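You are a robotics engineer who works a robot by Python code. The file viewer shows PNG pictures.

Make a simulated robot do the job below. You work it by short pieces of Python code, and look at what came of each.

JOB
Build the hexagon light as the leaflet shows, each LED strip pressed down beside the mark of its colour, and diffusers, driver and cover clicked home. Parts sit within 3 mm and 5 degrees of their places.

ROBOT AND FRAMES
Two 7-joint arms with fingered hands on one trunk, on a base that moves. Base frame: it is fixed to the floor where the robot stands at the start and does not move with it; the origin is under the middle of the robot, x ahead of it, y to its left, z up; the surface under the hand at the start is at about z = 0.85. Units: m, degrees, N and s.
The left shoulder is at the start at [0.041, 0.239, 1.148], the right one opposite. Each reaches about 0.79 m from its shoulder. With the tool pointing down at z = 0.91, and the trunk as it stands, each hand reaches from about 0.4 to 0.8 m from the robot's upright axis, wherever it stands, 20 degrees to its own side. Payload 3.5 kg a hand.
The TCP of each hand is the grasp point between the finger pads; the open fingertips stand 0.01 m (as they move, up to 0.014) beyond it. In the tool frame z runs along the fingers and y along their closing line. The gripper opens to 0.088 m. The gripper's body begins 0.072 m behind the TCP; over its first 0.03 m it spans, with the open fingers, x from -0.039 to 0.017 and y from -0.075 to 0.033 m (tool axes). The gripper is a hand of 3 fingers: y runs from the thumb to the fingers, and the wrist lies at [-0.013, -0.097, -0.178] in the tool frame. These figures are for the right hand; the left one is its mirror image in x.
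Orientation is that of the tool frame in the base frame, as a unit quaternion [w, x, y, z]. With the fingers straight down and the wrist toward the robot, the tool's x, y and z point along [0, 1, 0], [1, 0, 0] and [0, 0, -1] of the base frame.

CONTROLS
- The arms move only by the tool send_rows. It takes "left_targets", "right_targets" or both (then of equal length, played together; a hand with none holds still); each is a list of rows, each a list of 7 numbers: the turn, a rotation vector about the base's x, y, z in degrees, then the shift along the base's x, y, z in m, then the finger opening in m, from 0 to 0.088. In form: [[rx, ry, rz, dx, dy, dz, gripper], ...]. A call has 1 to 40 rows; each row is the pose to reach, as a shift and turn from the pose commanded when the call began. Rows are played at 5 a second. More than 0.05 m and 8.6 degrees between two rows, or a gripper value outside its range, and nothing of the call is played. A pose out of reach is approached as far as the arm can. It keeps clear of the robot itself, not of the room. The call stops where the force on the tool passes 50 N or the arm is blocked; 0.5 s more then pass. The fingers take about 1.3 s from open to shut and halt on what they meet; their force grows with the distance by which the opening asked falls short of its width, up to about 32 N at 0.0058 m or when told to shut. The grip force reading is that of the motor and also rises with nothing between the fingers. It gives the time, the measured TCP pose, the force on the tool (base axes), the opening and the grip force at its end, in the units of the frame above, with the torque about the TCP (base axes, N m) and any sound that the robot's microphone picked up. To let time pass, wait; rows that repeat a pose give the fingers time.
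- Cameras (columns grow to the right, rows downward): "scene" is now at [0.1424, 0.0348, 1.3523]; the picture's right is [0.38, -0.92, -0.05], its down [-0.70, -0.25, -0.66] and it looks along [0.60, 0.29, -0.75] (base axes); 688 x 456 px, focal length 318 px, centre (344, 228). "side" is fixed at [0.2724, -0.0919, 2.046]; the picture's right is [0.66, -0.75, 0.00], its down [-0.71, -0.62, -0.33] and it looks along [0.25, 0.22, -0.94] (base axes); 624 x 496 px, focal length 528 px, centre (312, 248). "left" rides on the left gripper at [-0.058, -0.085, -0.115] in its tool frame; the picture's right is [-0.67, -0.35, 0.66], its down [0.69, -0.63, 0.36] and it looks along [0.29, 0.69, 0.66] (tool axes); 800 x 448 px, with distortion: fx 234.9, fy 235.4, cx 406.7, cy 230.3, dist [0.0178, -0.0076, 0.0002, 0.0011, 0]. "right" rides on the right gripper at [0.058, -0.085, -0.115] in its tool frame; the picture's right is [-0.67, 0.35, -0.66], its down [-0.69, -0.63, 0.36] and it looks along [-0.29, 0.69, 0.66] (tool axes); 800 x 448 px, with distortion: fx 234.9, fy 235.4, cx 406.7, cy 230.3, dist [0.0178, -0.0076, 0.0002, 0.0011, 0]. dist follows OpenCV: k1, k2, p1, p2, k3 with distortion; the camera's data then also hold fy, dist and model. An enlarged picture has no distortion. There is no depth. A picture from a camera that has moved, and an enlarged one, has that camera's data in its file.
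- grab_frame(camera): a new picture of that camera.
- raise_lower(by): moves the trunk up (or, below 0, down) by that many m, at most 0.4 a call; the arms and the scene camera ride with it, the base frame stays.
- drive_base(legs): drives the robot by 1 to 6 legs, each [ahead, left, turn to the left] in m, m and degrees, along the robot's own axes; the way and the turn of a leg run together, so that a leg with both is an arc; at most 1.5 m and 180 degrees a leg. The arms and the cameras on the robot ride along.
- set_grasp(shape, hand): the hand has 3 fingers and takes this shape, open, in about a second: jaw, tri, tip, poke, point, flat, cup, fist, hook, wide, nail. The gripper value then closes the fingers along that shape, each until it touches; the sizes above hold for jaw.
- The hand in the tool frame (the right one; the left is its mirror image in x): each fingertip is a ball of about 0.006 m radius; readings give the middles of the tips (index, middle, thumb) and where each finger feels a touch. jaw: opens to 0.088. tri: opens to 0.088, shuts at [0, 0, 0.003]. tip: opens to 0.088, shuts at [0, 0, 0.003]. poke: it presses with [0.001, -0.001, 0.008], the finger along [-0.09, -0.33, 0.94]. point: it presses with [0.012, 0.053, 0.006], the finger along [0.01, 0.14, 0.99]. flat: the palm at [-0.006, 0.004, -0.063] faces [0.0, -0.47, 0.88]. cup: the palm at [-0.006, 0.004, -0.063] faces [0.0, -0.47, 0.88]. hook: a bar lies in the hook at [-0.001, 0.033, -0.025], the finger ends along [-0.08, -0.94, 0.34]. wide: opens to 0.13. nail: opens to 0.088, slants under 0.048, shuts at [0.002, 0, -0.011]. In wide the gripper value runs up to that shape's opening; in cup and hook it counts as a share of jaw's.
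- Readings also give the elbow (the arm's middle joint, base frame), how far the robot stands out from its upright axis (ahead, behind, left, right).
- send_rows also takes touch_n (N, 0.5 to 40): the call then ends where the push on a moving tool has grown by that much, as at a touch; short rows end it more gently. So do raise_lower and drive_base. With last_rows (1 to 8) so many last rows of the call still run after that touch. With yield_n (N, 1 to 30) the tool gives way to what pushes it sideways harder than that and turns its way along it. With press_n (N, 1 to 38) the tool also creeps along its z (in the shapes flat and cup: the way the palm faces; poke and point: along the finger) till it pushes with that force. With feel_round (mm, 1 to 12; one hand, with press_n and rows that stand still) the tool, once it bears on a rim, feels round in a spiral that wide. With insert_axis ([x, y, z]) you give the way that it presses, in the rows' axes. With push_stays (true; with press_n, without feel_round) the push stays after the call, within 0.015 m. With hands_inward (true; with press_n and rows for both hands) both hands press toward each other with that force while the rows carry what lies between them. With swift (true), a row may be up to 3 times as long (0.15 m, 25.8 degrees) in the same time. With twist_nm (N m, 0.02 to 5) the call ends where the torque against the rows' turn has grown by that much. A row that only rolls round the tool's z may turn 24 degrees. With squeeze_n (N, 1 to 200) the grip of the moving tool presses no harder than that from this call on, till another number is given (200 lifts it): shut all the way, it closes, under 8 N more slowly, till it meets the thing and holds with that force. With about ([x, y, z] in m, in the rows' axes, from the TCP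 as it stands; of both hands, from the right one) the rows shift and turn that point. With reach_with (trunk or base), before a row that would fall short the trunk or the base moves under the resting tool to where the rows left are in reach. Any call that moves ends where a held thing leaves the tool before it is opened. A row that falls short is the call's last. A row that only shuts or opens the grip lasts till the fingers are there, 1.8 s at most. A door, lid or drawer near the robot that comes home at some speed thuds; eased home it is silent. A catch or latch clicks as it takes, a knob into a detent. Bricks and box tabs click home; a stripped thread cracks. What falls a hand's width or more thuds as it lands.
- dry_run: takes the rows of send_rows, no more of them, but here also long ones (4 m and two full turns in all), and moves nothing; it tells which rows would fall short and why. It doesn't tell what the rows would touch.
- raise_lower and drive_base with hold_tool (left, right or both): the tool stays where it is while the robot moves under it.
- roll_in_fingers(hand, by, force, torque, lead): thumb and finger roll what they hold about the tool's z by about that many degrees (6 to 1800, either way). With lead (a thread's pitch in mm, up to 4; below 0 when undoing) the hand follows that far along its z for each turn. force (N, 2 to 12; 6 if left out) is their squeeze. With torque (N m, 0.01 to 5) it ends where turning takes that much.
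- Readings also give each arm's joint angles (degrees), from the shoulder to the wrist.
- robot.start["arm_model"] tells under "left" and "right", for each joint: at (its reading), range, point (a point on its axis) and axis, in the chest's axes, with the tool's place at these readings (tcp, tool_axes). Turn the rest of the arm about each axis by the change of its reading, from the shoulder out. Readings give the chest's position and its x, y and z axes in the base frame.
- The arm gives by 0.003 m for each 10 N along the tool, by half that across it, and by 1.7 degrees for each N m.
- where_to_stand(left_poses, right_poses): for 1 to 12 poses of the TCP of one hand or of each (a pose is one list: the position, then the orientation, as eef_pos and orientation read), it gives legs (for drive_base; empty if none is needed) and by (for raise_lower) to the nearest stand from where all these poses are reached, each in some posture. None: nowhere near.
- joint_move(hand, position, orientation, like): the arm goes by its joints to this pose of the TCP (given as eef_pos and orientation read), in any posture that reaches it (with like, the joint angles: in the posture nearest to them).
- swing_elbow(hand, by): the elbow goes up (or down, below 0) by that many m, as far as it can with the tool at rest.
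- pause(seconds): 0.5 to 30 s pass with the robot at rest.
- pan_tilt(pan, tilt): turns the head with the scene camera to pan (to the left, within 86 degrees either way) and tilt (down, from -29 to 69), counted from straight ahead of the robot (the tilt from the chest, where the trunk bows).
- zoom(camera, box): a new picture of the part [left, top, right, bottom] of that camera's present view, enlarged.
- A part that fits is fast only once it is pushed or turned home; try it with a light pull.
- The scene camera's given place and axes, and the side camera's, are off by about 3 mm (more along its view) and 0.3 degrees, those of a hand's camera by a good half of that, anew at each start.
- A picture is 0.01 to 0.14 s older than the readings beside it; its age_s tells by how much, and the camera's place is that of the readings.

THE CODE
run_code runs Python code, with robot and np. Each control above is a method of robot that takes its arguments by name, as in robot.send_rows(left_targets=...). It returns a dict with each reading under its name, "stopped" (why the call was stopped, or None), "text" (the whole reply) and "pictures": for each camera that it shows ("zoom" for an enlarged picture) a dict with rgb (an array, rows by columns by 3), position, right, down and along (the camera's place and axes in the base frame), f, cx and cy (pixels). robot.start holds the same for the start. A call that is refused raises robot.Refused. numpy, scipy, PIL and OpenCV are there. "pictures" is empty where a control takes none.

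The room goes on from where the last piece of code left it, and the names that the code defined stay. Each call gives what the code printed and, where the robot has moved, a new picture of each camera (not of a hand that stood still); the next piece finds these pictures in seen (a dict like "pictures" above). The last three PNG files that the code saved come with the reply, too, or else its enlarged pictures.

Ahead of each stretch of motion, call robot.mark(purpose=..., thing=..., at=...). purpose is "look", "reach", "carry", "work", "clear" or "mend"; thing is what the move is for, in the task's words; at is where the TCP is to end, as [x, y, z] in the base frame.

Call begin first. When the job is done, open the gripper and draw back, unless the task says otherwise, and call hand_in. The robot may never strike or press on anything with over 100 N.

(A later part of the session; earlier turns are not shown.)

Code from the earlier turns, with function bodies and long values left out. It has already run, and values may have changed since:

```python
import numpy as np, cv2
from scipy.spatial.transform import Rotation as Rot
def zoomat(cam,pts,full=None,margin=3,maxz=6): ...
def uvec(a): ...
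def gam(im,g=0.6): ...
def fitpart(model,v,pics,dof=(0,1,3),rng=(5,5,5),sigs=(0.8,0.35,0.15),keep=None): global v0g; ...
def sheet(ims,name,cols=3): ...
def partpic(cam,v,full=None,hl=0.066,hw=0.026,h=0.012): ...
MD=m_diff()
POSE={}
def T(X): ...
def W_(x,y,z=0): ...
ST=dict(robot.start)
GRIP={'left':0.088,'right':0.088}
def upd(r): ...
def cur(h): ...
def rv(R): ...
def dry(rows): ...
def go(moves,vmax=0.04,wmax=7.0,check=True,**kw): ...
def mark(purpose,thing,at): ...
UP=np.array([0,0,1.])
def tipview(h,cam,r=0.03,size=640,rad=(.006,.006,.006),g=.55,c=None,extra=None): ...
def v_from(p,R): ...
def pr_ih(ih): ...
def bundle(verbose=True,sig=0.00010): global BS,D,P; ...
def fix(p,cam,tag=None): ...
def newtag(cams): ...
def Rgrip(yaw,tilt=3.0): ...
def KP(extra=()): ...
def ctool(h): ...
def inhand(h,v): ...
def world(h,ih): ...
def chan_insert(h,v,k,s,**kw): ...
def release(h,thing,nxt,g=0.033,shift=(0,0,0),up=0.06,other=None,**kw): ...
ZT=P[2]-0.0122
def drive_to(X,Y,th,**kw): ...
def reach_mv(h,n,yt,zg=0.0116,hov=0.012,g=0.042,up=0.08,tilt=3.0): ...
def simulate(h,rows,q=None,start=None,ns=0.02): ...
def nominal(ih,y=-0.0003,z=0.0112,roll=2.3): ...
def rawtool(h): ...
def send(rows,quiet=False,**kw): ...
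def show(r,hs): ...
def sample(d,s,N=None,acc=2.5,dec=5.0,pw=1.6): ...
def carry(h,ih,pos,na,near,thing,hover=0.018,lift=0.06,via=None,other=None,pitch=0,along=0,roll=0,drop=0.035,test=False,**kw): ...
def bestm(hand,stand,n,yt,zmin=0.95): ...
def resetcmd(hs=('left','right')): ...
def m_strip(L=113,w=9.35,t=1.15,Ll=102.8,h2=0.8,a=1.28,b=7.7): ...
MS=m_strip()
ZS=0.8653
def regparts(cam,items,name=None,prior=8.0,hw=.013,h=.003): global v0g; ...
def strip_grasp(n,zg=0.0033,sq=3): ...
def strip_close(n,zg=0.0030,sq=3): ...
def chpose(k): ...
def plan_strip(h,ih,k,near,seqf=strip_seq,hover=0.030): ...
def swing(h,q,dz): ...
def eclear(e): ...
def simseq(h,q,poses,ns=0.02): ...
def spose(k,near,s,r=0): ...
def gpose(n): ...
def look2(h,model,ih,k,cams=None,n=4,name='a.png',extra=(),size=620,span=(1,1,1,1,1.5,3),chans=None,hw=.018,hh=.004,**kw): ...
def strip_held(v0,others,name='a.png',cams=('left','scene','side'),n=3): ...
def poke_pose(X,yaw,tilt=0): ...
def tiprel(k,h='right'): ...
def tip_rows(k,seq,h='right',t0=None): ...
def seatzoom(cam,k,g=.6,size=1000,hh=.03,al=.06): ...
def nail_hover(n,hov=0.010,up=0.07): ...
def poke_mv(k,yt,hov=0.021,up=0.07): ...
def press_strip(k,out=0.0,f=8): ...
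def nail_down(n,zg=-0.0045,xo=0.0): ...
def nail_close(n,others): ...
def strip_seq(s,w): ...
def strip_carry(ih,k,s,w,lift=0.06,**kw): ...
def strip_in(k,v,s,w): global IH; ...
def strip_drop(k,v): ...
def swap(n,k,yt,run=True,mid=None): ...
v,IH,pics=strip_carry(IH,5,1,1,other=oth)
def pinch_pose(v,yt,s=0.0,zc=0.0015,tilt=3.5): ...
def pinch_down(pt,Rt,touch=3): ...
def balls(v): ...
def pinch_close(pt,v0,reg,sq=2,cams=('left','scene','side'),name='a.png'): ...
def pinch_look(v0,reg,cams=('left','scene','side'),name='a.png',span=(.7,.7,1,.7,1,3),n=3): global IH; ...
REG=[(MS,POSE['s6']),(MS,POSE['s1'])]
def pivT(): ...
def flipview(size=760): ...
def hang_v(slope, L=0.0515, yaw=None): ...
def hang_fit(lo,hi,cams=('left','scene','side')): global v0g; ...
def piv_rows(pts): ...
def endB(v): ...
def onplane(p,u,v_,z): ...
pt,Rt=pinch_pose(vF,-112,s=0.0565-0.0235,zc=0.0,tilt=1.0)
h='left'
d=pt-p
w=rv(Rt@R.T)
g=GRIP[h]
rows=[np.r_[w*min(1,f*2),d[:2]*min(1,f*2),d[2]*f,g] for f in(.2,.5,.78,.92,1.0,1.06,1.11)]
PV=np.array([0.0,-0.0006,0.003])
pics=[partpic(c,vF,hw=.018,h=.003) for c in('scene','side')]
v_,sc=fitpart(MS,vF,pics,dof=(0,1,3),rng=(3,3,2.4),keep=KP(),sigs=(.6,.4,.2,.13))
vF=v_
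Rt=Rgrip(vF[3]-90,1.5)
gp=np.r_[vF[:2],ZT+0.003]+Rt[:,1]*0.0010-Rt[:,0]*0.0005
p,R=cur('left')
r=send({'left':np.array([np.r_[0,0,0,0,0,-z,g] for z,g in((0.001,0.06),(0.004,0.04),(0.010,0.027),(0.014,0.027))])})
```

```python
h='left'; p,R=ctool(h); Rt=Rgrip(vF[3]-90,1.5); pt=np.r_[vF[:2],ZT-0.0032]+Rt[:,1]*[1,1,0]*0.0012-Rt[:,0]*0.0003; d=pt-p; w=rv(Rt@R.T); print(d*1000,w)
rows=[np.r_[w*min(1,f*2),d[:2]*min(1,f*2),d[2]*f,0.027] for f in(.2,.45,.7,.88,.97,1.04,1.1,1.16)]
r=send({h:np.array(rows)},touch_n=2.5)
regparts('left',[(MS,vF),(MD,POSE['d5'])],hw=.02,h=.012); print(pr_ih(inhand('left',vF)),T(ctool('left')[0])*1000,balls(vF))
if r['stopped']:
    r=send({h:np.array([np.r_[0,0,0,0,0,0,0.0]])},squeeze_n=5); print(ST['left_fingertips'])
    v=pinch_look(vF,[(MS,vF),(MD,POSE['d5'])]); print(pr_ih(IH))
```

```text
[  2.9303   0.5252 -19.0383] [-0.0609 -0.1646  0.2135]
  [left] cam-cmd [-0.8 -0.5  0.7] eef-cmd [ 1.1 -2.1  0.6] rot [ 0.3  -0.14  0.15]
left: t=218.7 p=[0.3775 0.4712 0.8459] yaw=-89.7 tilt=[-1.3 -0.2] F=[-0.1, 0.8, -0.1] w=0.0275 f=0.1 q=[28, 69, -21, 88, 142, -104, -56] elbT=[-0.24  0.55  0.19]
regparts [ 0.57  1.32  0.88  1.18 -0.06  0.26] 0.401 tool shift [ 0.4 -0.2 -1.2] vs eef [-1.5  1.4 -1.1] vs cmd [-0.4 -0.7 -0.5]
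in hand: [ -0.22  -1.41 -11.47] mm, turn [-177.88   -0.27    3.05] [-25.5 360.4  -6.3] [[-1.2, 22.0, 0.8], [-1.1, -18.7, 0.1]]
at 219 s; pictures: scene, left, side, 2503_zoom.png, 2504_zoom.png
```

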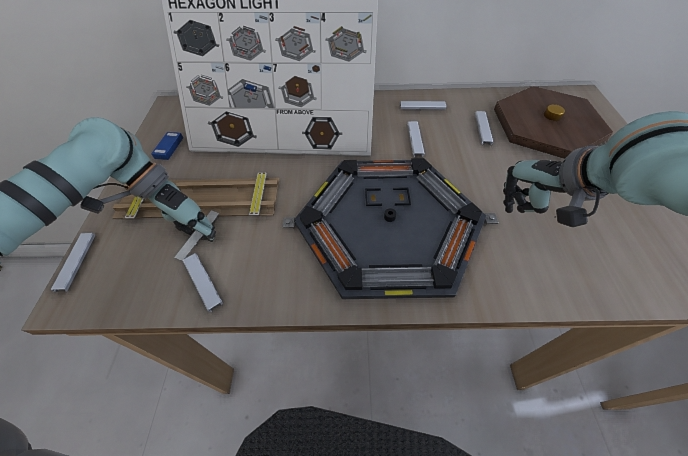

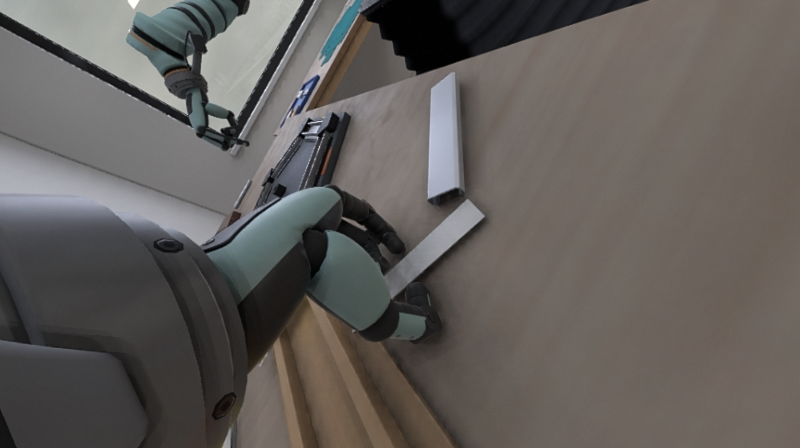

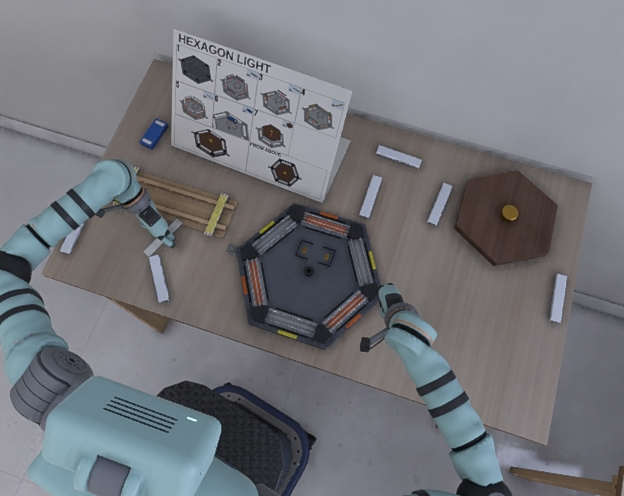

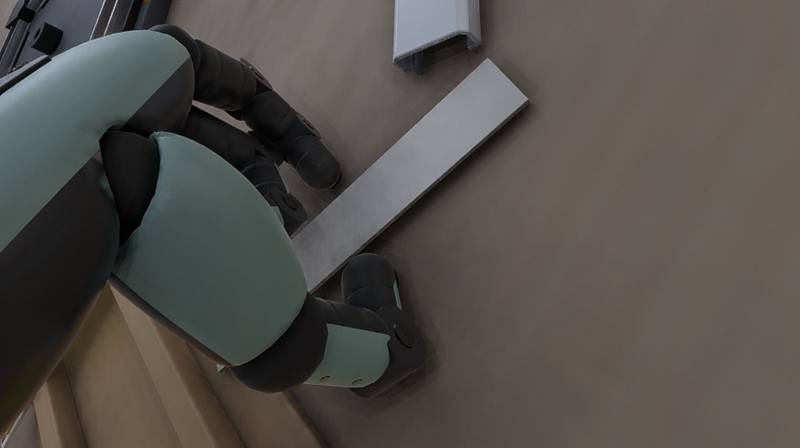

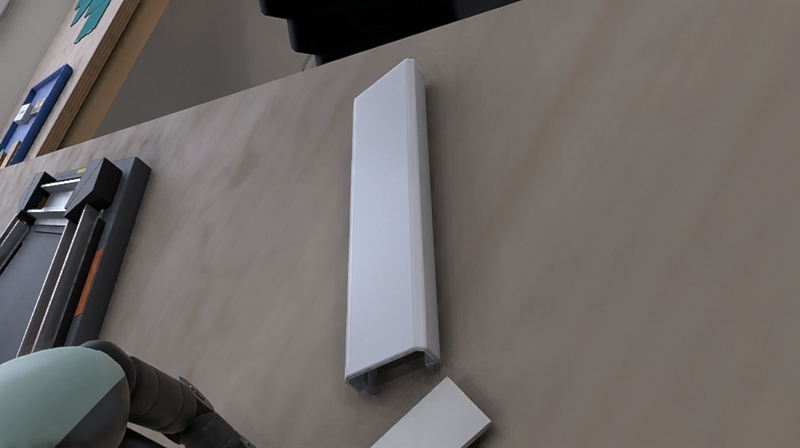

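```python
print(ST['left_fingertips'],ST['left_torque'],ST['left_wrist_force'])
sheet([tipview('left',cam,r=0.022,size=800) for cam in ('scene','left')],'a.png',2)
```

```text
[[-0.0014, 0.0205, -0.0098], [0.0064, -0.0025, -0.0402], [-0.0013, -0.0201, -0.012]] [-0.02, -0.01, 0.0] [-0.1, 0.8, -0.1]
at 219 s; pictures: a.png
```

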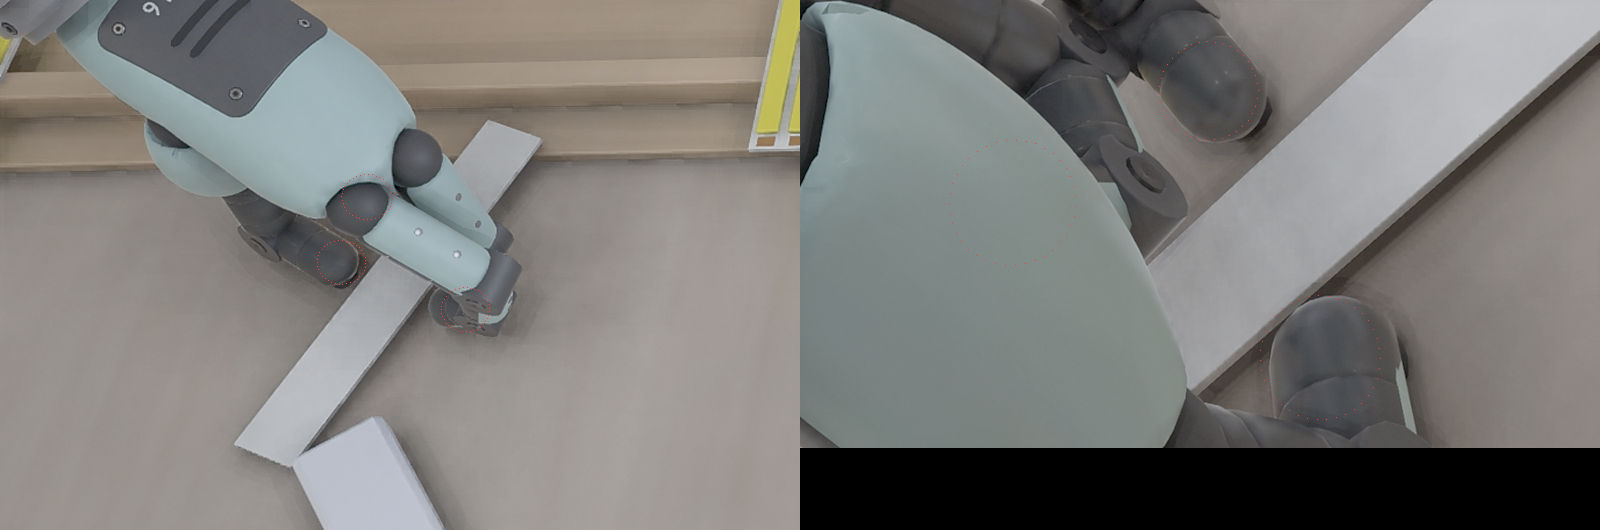

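```python
r=send({'left':np.array([np.r_[0,0,0,0,0,-0.0005,0.0]])},squeeze_n=3); print(ST['left_fingertips'])
v=pinch_look(vF,[(MS,vF),(MD,POSE['d5'])]); print(pr_ih(IH))
```

```text
[left] cam-cmd [-0.7 -0.5  1.4] eef-cmd [ 1.2 -2.   1.3] rot [ 0.33 -0.15  0.17]
left: t=220.0 p=[0.3776 0.4713 0.8461] yaw=-89.7 tilt=[-1.3 -0.2] F=[1.0, 0.7, 2.0] w=0.0135 f=2.5 q=[28, 69, -21, 88, 142, -104, -56] elbT=[-0.24  0.55  0.19]
  stopped:  {'left_touch': [[-0.0028, 0.0067, -0.0078], None, [-0.0018, -0.0105, -0.009]]}
[[-0.0026, 0.0111, -0.0099], [0.007, -0.0027, -0.0429], [-0.0025, -0.0151, -0.0121]]
regparts [ 0.45  1.51  1.95  1.77  0.5  -0.15] 0.361 tool shift [ 0.4 -1.  -2. ] vs eef [-1.6  0.5 -2. ] vs cmd [-0.4 -1.5 -0.7]
0.485 moved [-0.   1.2  0.1 -0.5  0.   0.8] balls [[-2.2, 14.6, 1.5], [-2.3, -11.7, 0.6]] T [-24.6 363.2   5.2] [-23.4  -2.1 181.4]
in hand: [ -0.36  -3.34 -12.24] mm, turn [-177.08   -0.92    3.29]
at 220 s; pictures: scene, left, side, a.png
```

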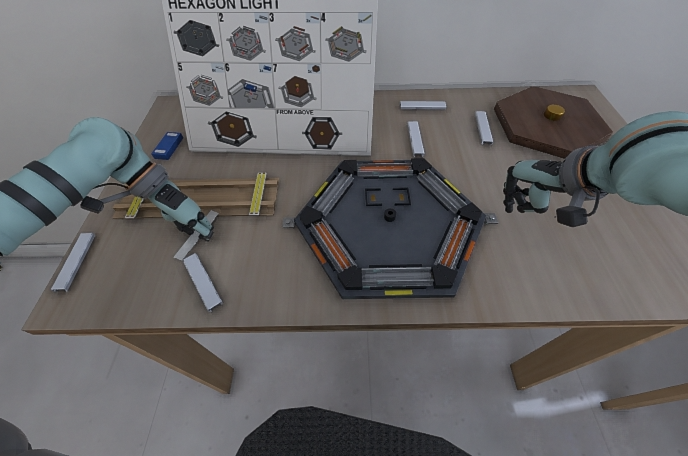

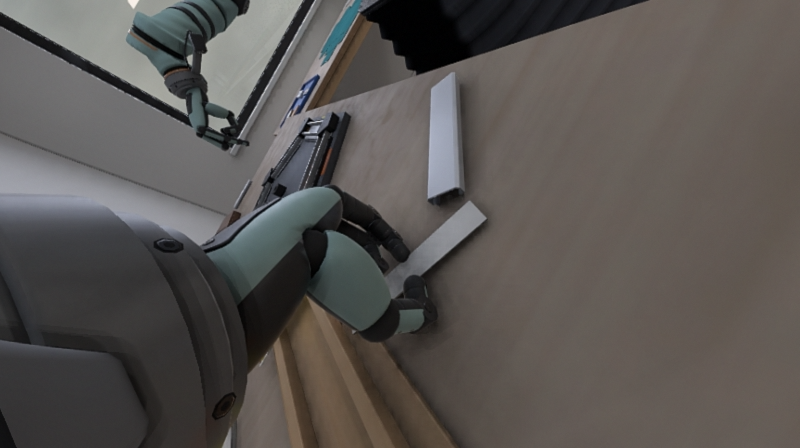

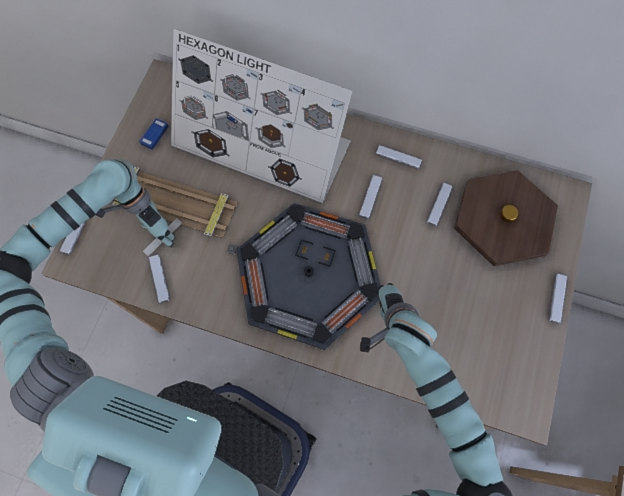

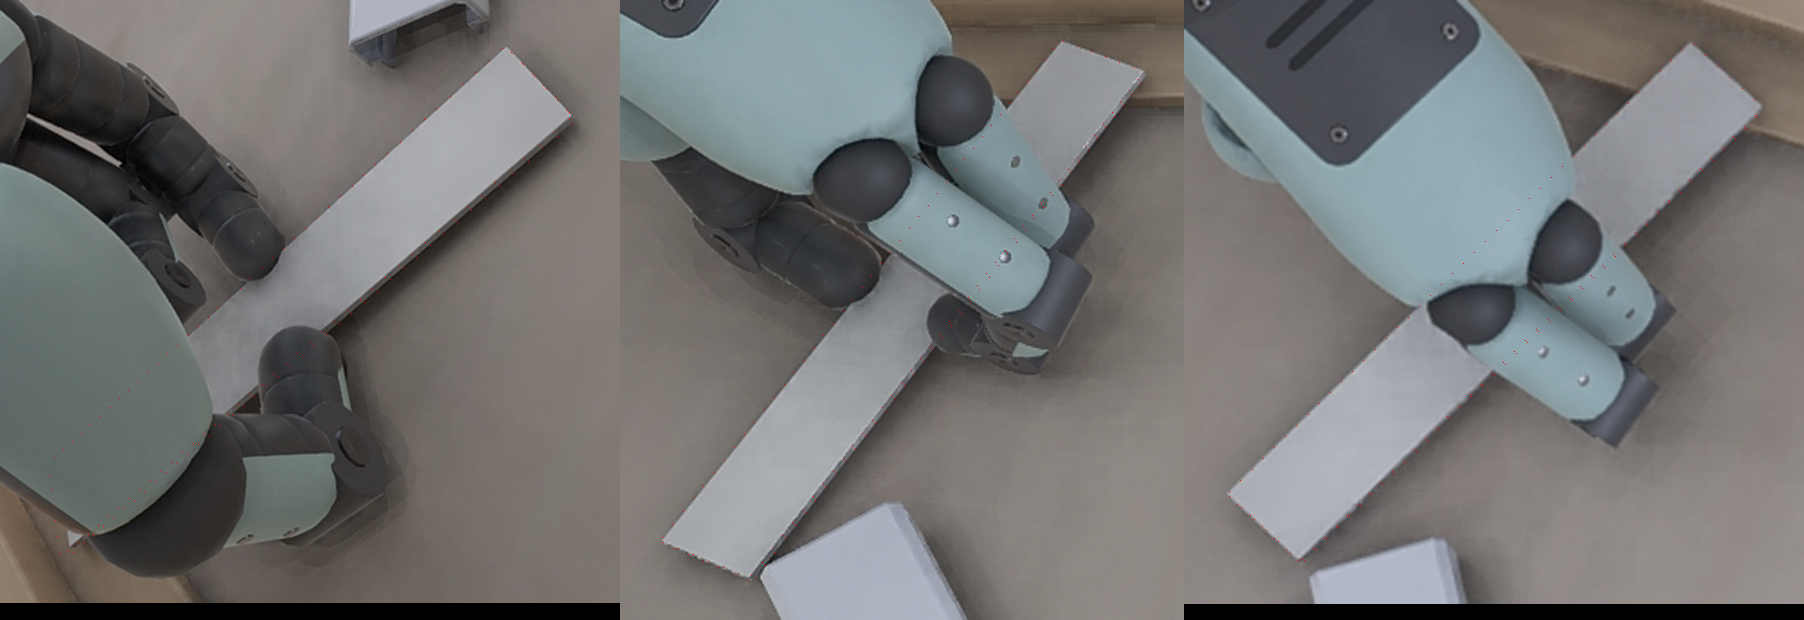

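```python
p,R=cur('left'); pc,Rc_=ctool('left')
dR=Rot.from_rotvec([0,0,np.radians(P[3]-v[3])]).as_matrix()
tg=W_(0.0685,0.345); tg[2]=v[2]+0.0135
pend=tg+dR@(pc-v[:3])+(p-pc); Rend=dR@R
mark('mend','yellow LED strip',pend)
mv={'left':[(p+UP*0.032,None,None),(pend+UP*0.016,Rend,None),(pend,None,None)]}
r=go(mv,vmax=0.03); print(ST['left_fingertips'])
v0=np.r_[tg,P[3],0,180]
v=pinch_look(v0,REG,span=(1.5,1.5,1,1.5,2,3),n=5); print(pr_ih(IH))
```

```text
[left] cam-cmd [ 0.1 -0.1  2.5] eef-cmd [0.1 0.6 0.7] rot [-0.19  0.21 -0.13]
left: t=222.0 p=[0.4708 0.4937 0.859 ] yaw=-66.7 tilt=[-1.5 -0.5] F=[-0.5, -0.7, 1.9] w=0.0138 f=2.7 q=[41, 62, -24, 72, 132, -95, -45] elbT=[-0.2   0.51  0.19]
  stopped:  {'left_touch': [[-0.0014, 0.0071, -0.0083], None, [0.0, -0.0114, -0.007]]}
[[-0.0017, 0.0109, -0.0107], [0.0073, -0.0025, -0.0437], [-0.0025, -0.0151, -0.0121]]
regparts [ 0.38 -0.05  0.83 -0.84  1.16  0.27] 0.421 tool shift [-0.2  0.1 -1.3] vs eef [-0.2 -0.7  0.4] vs cmd [-0.1 -0.1  1.2]
0.458 moved [ 0.7  0.6 -0.3 -2.  -0.1 -5.6] balls [[-0.8, 13.4, 0.3], [-2.8, -12.4, -3.0]] T [ 69.4 345.2  18.3] [ -2.   -0.1 174.4]
in hand: [ -0.26  -2.44 -10.05] mm, turn [175.77   3.94  -0.26]
at 222 s; pictures: scene, left, side, a.png
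```

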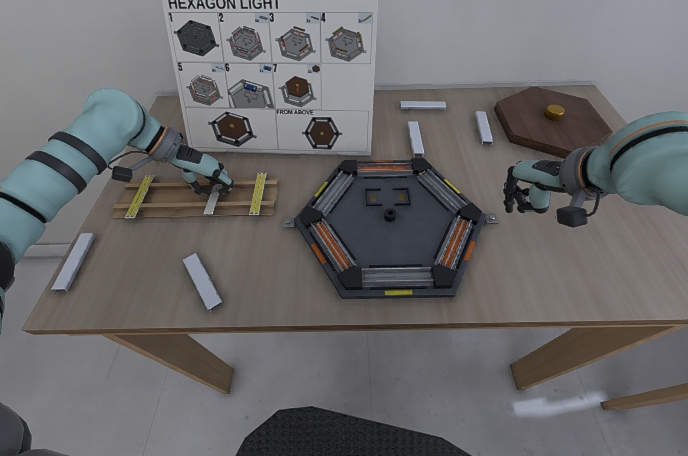

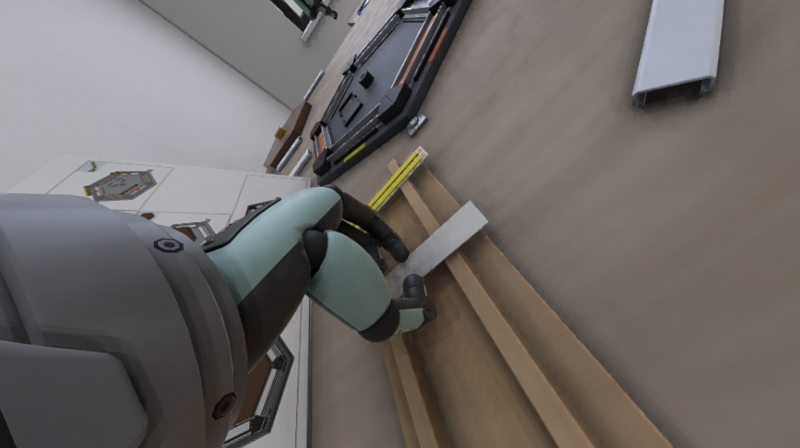

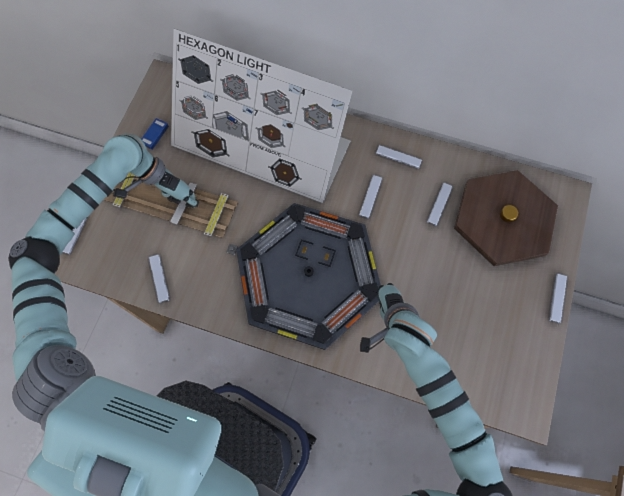

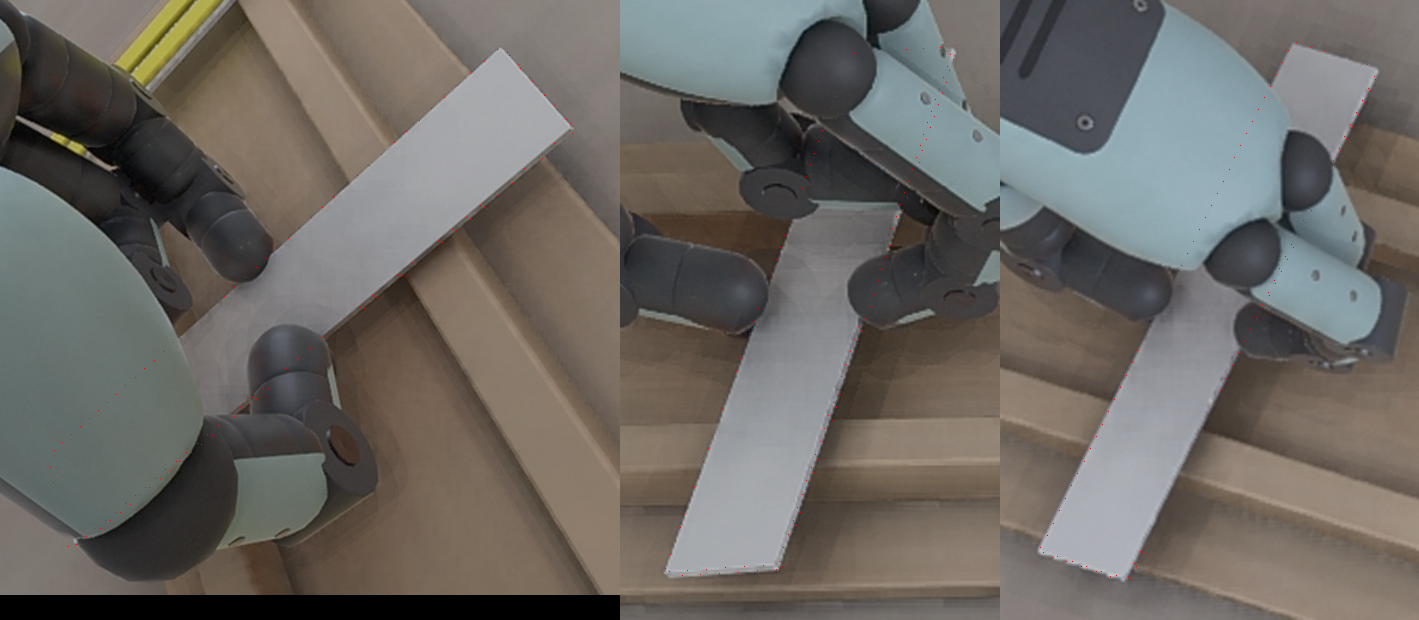

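```python
vR=v.copy(); vR[4]=0; vR[5]=180; vR[2]=ZS+0.003
PIN=np.array([0.0,-0.0008,0.003])
pt,Rt=pinch_pose(vR,-90,s=0.0465,tilt=2.8); mark('mend','yellow LED strip',pt)
r=send({'left':np.array([np.r_[0,0,0,0,0,0,0.027]])},quiet=True)
p,R=cur('left'); pc,Rc_=ctool('left'); off=p-pc
r=go({'left':[(p+UP*0.026,None,None),(pt+off+UP*0.016,Rt@Rc_.T@R,0.04)]},vmax=0.025)
r=upd(robot.set_grasp(shape='tip',hand='left')); GRIP['left']=0.088
pics=[partpic(c,vR,hw=.016,h=.003) for c in('scene','side')]
vR,sc=fitpart(MS,vR,pics,dof=(0,1,3),rng=(2,3,2.4),keep=KP(),sigs=(.6,.4,.2,.13)); print(sc,T(vR[:3])*1000,vR[3]-P[3])
regparts('left',REG+[(MS,vR)],hw=.02,h=.01)
pt,Rt=pinch_pose(vR,-90,s=0.0465,tilt=2.8); p,R=ctool('left'); d=pt-p; w=rv(Rt@R.T); print(d*1000,w)
rows=[np.r_[w*min(1,f*3),d[:2]*min(1,f*3),d[2]*f,g] for f,g in((.1,0.062),(.25,0.044),(.5,0.03),(.8,0.026),(.95,0.026),(1,0.026))]
r=send({'left':np.array(rows)}); print(ST['left_fingertips'])
regparts('left',REG+[(MS,vR)],hw=.02,h=.01); print((pt-ctool('left')[0])*1000,balls(vR))
sheet([tipview('left',cam,r=0.022,size=800) for cam in ('scene','left')],'a.png',2)
```

```text
[left] cam-cmd [ 0.9 -0.1  0.7] eef-cmd [ 1.4 -0.1 -0.2] rot [ 0.05  0.19 -0.09]
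left: t=225.2 p=[0.514  0.5101 0.8853] yaw=-69.1 tilt=[-2.7 -1.2] F=[0.4, -0.6, -0.1] w=0.04 f=0.0 q=[54, 57, -27, 54, 136, -105, -49] elbT=[-0.16  0.47  0.21]
0.4872994163239355 [ 69.6 345.1  17.2] -1.629745342283698
regparts [ 0.18 -1.42  0.09 -1.44  1.63  0.87] 0.44 tool shift [-1.1 -0.3 -0.5] vs eef [-1.6 -0.3  0.4] vs cmd [-0.2 -0.3  0.2]
[  0.7623   1.6193 -15.7895] [-0.4095 -0.0457  0.277 ]
  [left] cam-cmd [ 1.2 -0.7  0.5] eef-cmd [ 1.4 -1.2 -0.3] rot [-0.04  0.08  0.11]
left: t=227.8 p=[0.5147 0.5106 0.8694] yaw=-68.7 tilt=[-3.1 -1.4] F=[-0.2, -0.1, -0.3] w=0.0281 f=0.1 q=[53, 56, -26, 52, 135, -104, -51] elbT=[-0.16  0.47  0.2 ]
[[-0.0004, 0.0189, 0.0031], [0.0075, -0.002, -0.0408], [0.0004, -0.02, 0.003]]
regparts [ 0.09 -1.07 -0.27 -1.46  1.19  0.99] 0.435 tool shift [-0.8  0.2 -0.1] vs eef [-1.   0.7  0.6] vs cmd [ 0.3 -0.5  0.3]
[-0.5202  0.2642 -0.1676] [[46.6, 20.1, 0.4], [47.2, -18.7, 2.3]]
at 228 s; pictures: scene, left, side, a.png
```

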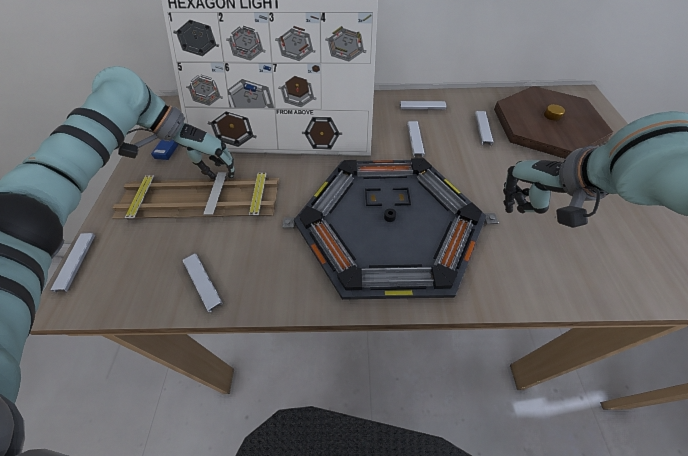

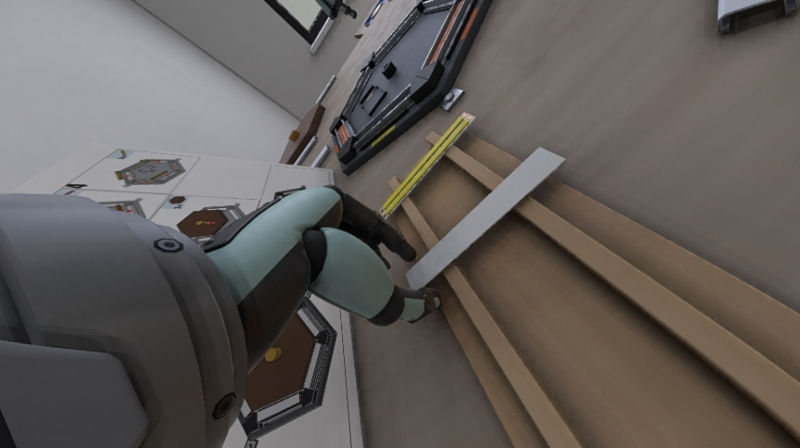

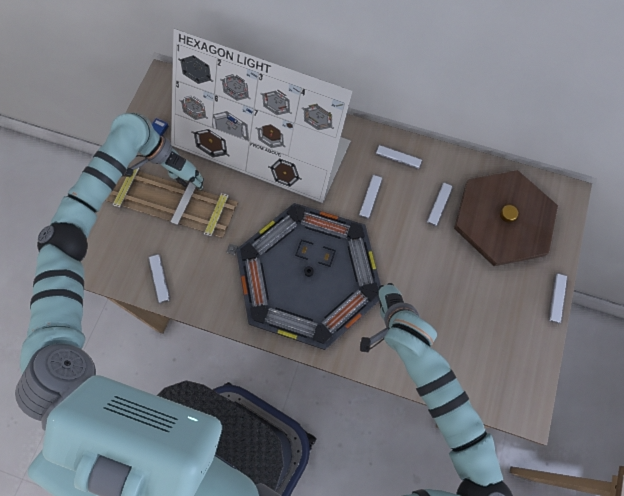

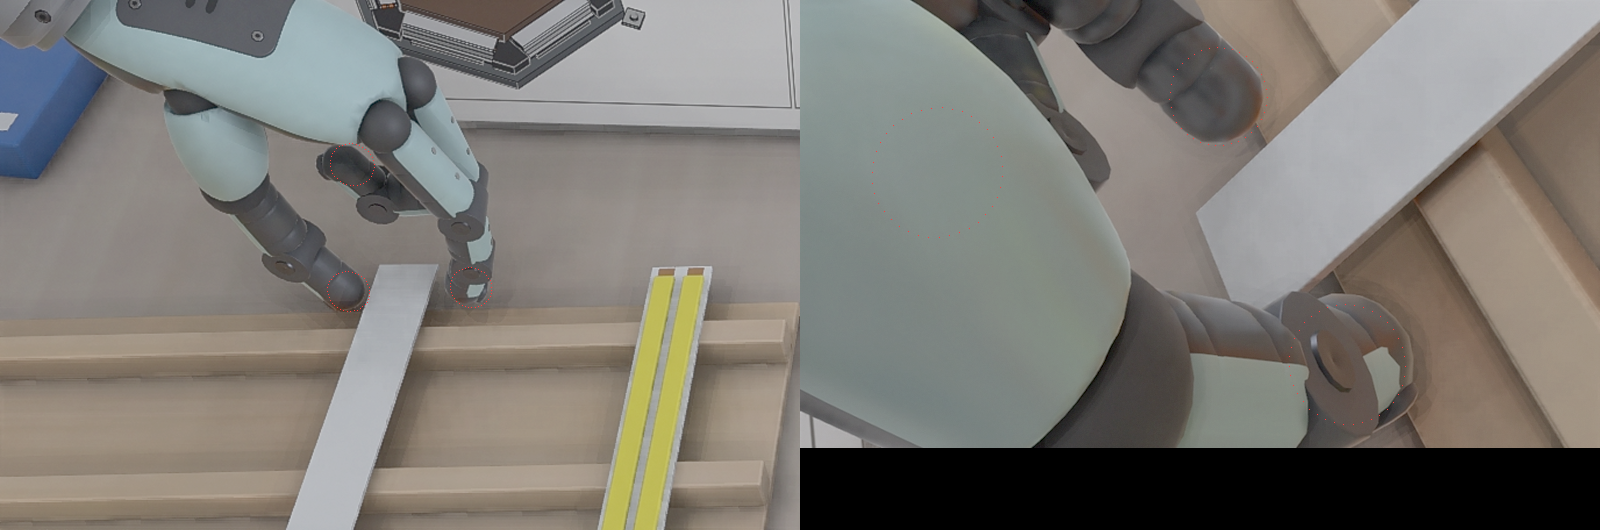

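```python
PV=np.array([0.0,-0.0008,0.0031])
def pivT():
    p,R=ctool('left'); return T(p+R@PV)*1000
r=send({'left':np.array([np.r_[0,0,0,0,0,-0.0002,0.0]])},squeeze_n=2); print(ST['left_fingertips'])
v=pinch_look(vR,REG+[(MS,vR)]); print(pivT(),pr_ih(IH))
```

```text
[left] cam-cmd [ 0.9 -0.6  0.6] eef-cmd [ 1.3 -1.  -0.2] rot [-0.05  0.09  0.12]
left: t=229.1 p=[0.5146 0.5108 0.8693] yaw=-68.6 tilt=[-3.1 -1.3] F=[-0.6, 0.3, 0.3] w=0.0165 f=2.4 q=[53, 56, -26, 52, 135, -104, -51] elbT=[-0.16  0.47  0.2 ]
  stopped:  {'left_touch': [[-0.0004, 0.008, 0.0041], None, [0.0, -0.0105, 0.0017]]}
[[-0.0004, 0.0134, 0.0026], [0.0072, -0.0032, -0.0418], [0.0003, -0.0148, 0.0023]]
regparts [ 0.37 -1.22 -0.04 -1.65  0.95  0.55] 0.433 tool shift [-0.9  0.  -0.4] vs eef [-1.2  0.4  0.4] vs cmd [ 0.1 -0.6  0.3]
0.484 moved [ 0.1  0.1  0.1 -0.3  0.1  1.4] balls [[46.2, 14.4, 0.1], [46.6, -13.7, 2.0]] T [ 69.8 345.2  17.3] [ -1.9   0.1 181.4]
[116.2 343.4  15.5] in hand: [-46.46  -1.47   1.16] mm, turn [-175.57   -0.99   -0.38]
at 229 s; pictures: scene, left, side, a.png
```

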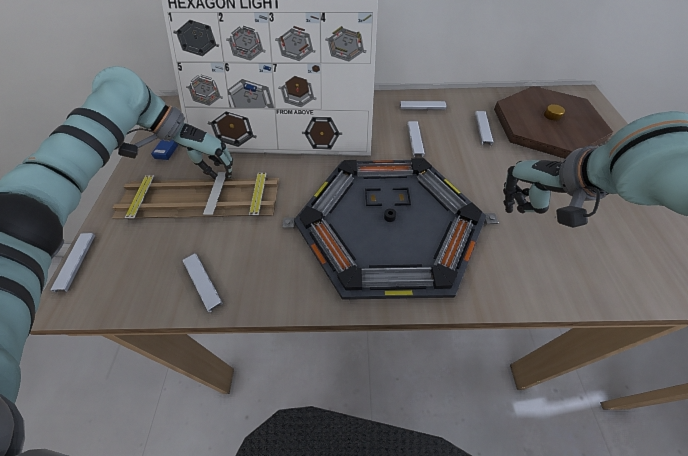

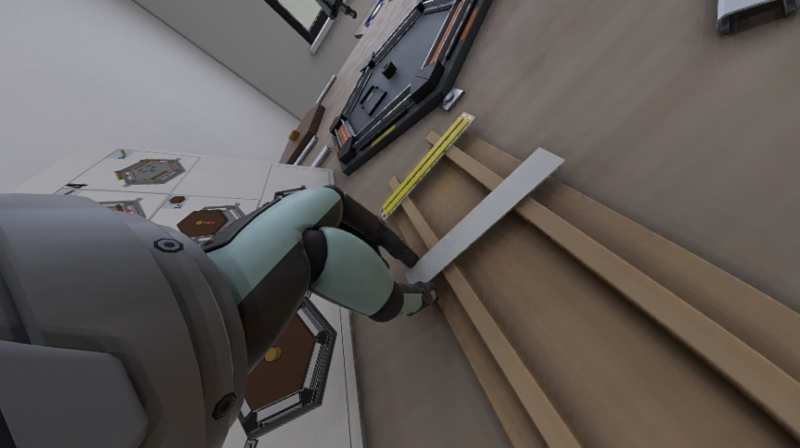

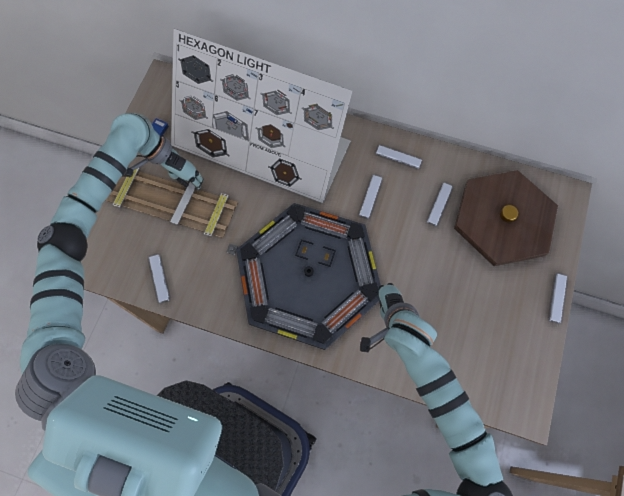

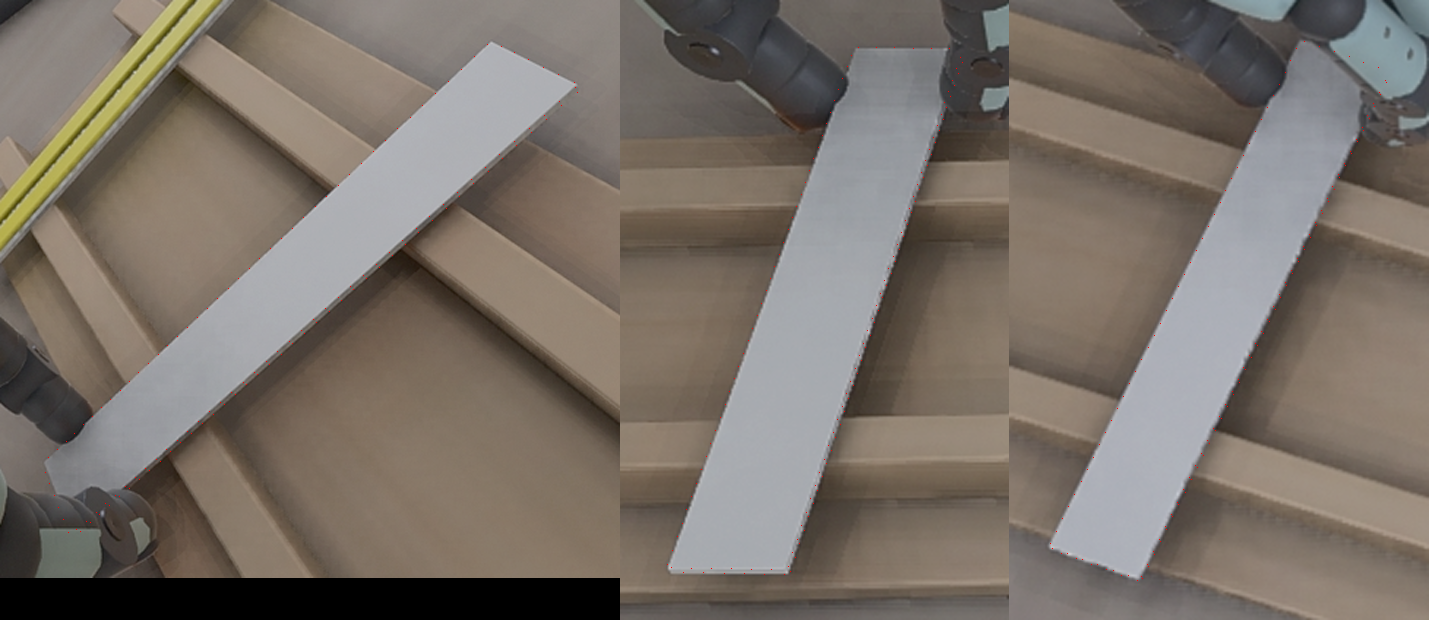

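```python
def piv_rows(pts):
    t0=pivT(); p,R=ctool('left'); a=R@PV; out=[]
    for x,z,t in pts:
        w=uvec(P[3]+90)*t; dR=Rot.from_rotvec(np.radians(w)).as_matrix()
        out.append(np.r_[w,uvec(P[3])*(x-t0[0])/1000+UP*(z-t0[2])/1000+a-dR@a,0.0])
    return np.array(out)
def hang_v(slope,L=0.0465,yaw=-1.5):
    # free end toward -X at 'slope' below the horizontal (slope>90: toward +X)
    p,R=ctool('left'); pv=p+R@PV; a=np.radians(slope); u=-uvec(P[3]+yaw)
    ex=-(u*np.cos(a)-UP*np.sin(a)); ez=-(u*np.sin(a)+UP*np.cos(a)); ey=np.cross(ez,ex)
    return v_from(pv-ex*L-ez*0.0015,np.stack([ex,ey,ez],1))
pts=[(116,19),(115,27),(114,39),(113,53),(112,67),(112,81),(112,94),(113,105),(114,113),(115,118.5),(116,121.5),(116,122)]
rows=piv_rows([(x,z,0) for x,z in pts]); print(dry({'left':rows})[:22]); o=simulate('left',rows); print([round(x[2]) for x in o])
mark('mend','yellow LED strip',cur('left')[0]+rows[-1,3:6])
r=send({'left':rows}); print(ST['left_fingertips'])
regparts('left',REG,hw=.02,h=.01); print(pivT())
pts=np.array([W_(x,y,z) for x in(0.02,0.14) for y in(0.325,0.365) for z in(0,0.135)])
ps=[fix(zoomat(c,pts),c) for c in('scene','side','left')]
sheet([cv2.resize(gam(p['rgb'],.7),None,fx=1.3,fy=1.3,interpolation=cv2.INTER_CUBIC) for p in ps],'a.png',2)
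```

```text
every row is in reach

[29, 28, 28, 26, 25, 24, 23, 22, 22, 21, 21, 21]
  [left] cam-cmd [0.2 0.3 0.4] eef-cmd [-0.2 -0.3 -0.4] rot [ 0.02 -0.11 -0.09]
left: t=230.8 p=[0.5104 0.5103 0.9296] yaw=-68.5 tilt=[-3.3 -1.2] F=[0.5, -0.1, 0.5] w=0.0073 f=0.1 q=[55, 61, -26, 58, 140, -108, -42] elbT=[-0.16  0.48  0.23]
  stopped: stopped in row 7 (left hand): the held thing left the tool; the commanded pose is now the measured one {}
[[-0.001, 0.0086, 0.0043], [0.0075, -0.0041, -0.04], [0.0001, -0.0099, 0.0013]]
regparts [ 0.79 -0.35  0.52 -0.02  0.38  0.28] 0.433 tool shift [-0.6 -0.5 -0.9] vs eef [-0.2  0.1 -0. ] vs cmd [-0.4 -0.2 -0.4]
[113.  343.9  75.4]
at 231 s; pictures: scene, left, side, a.png
```

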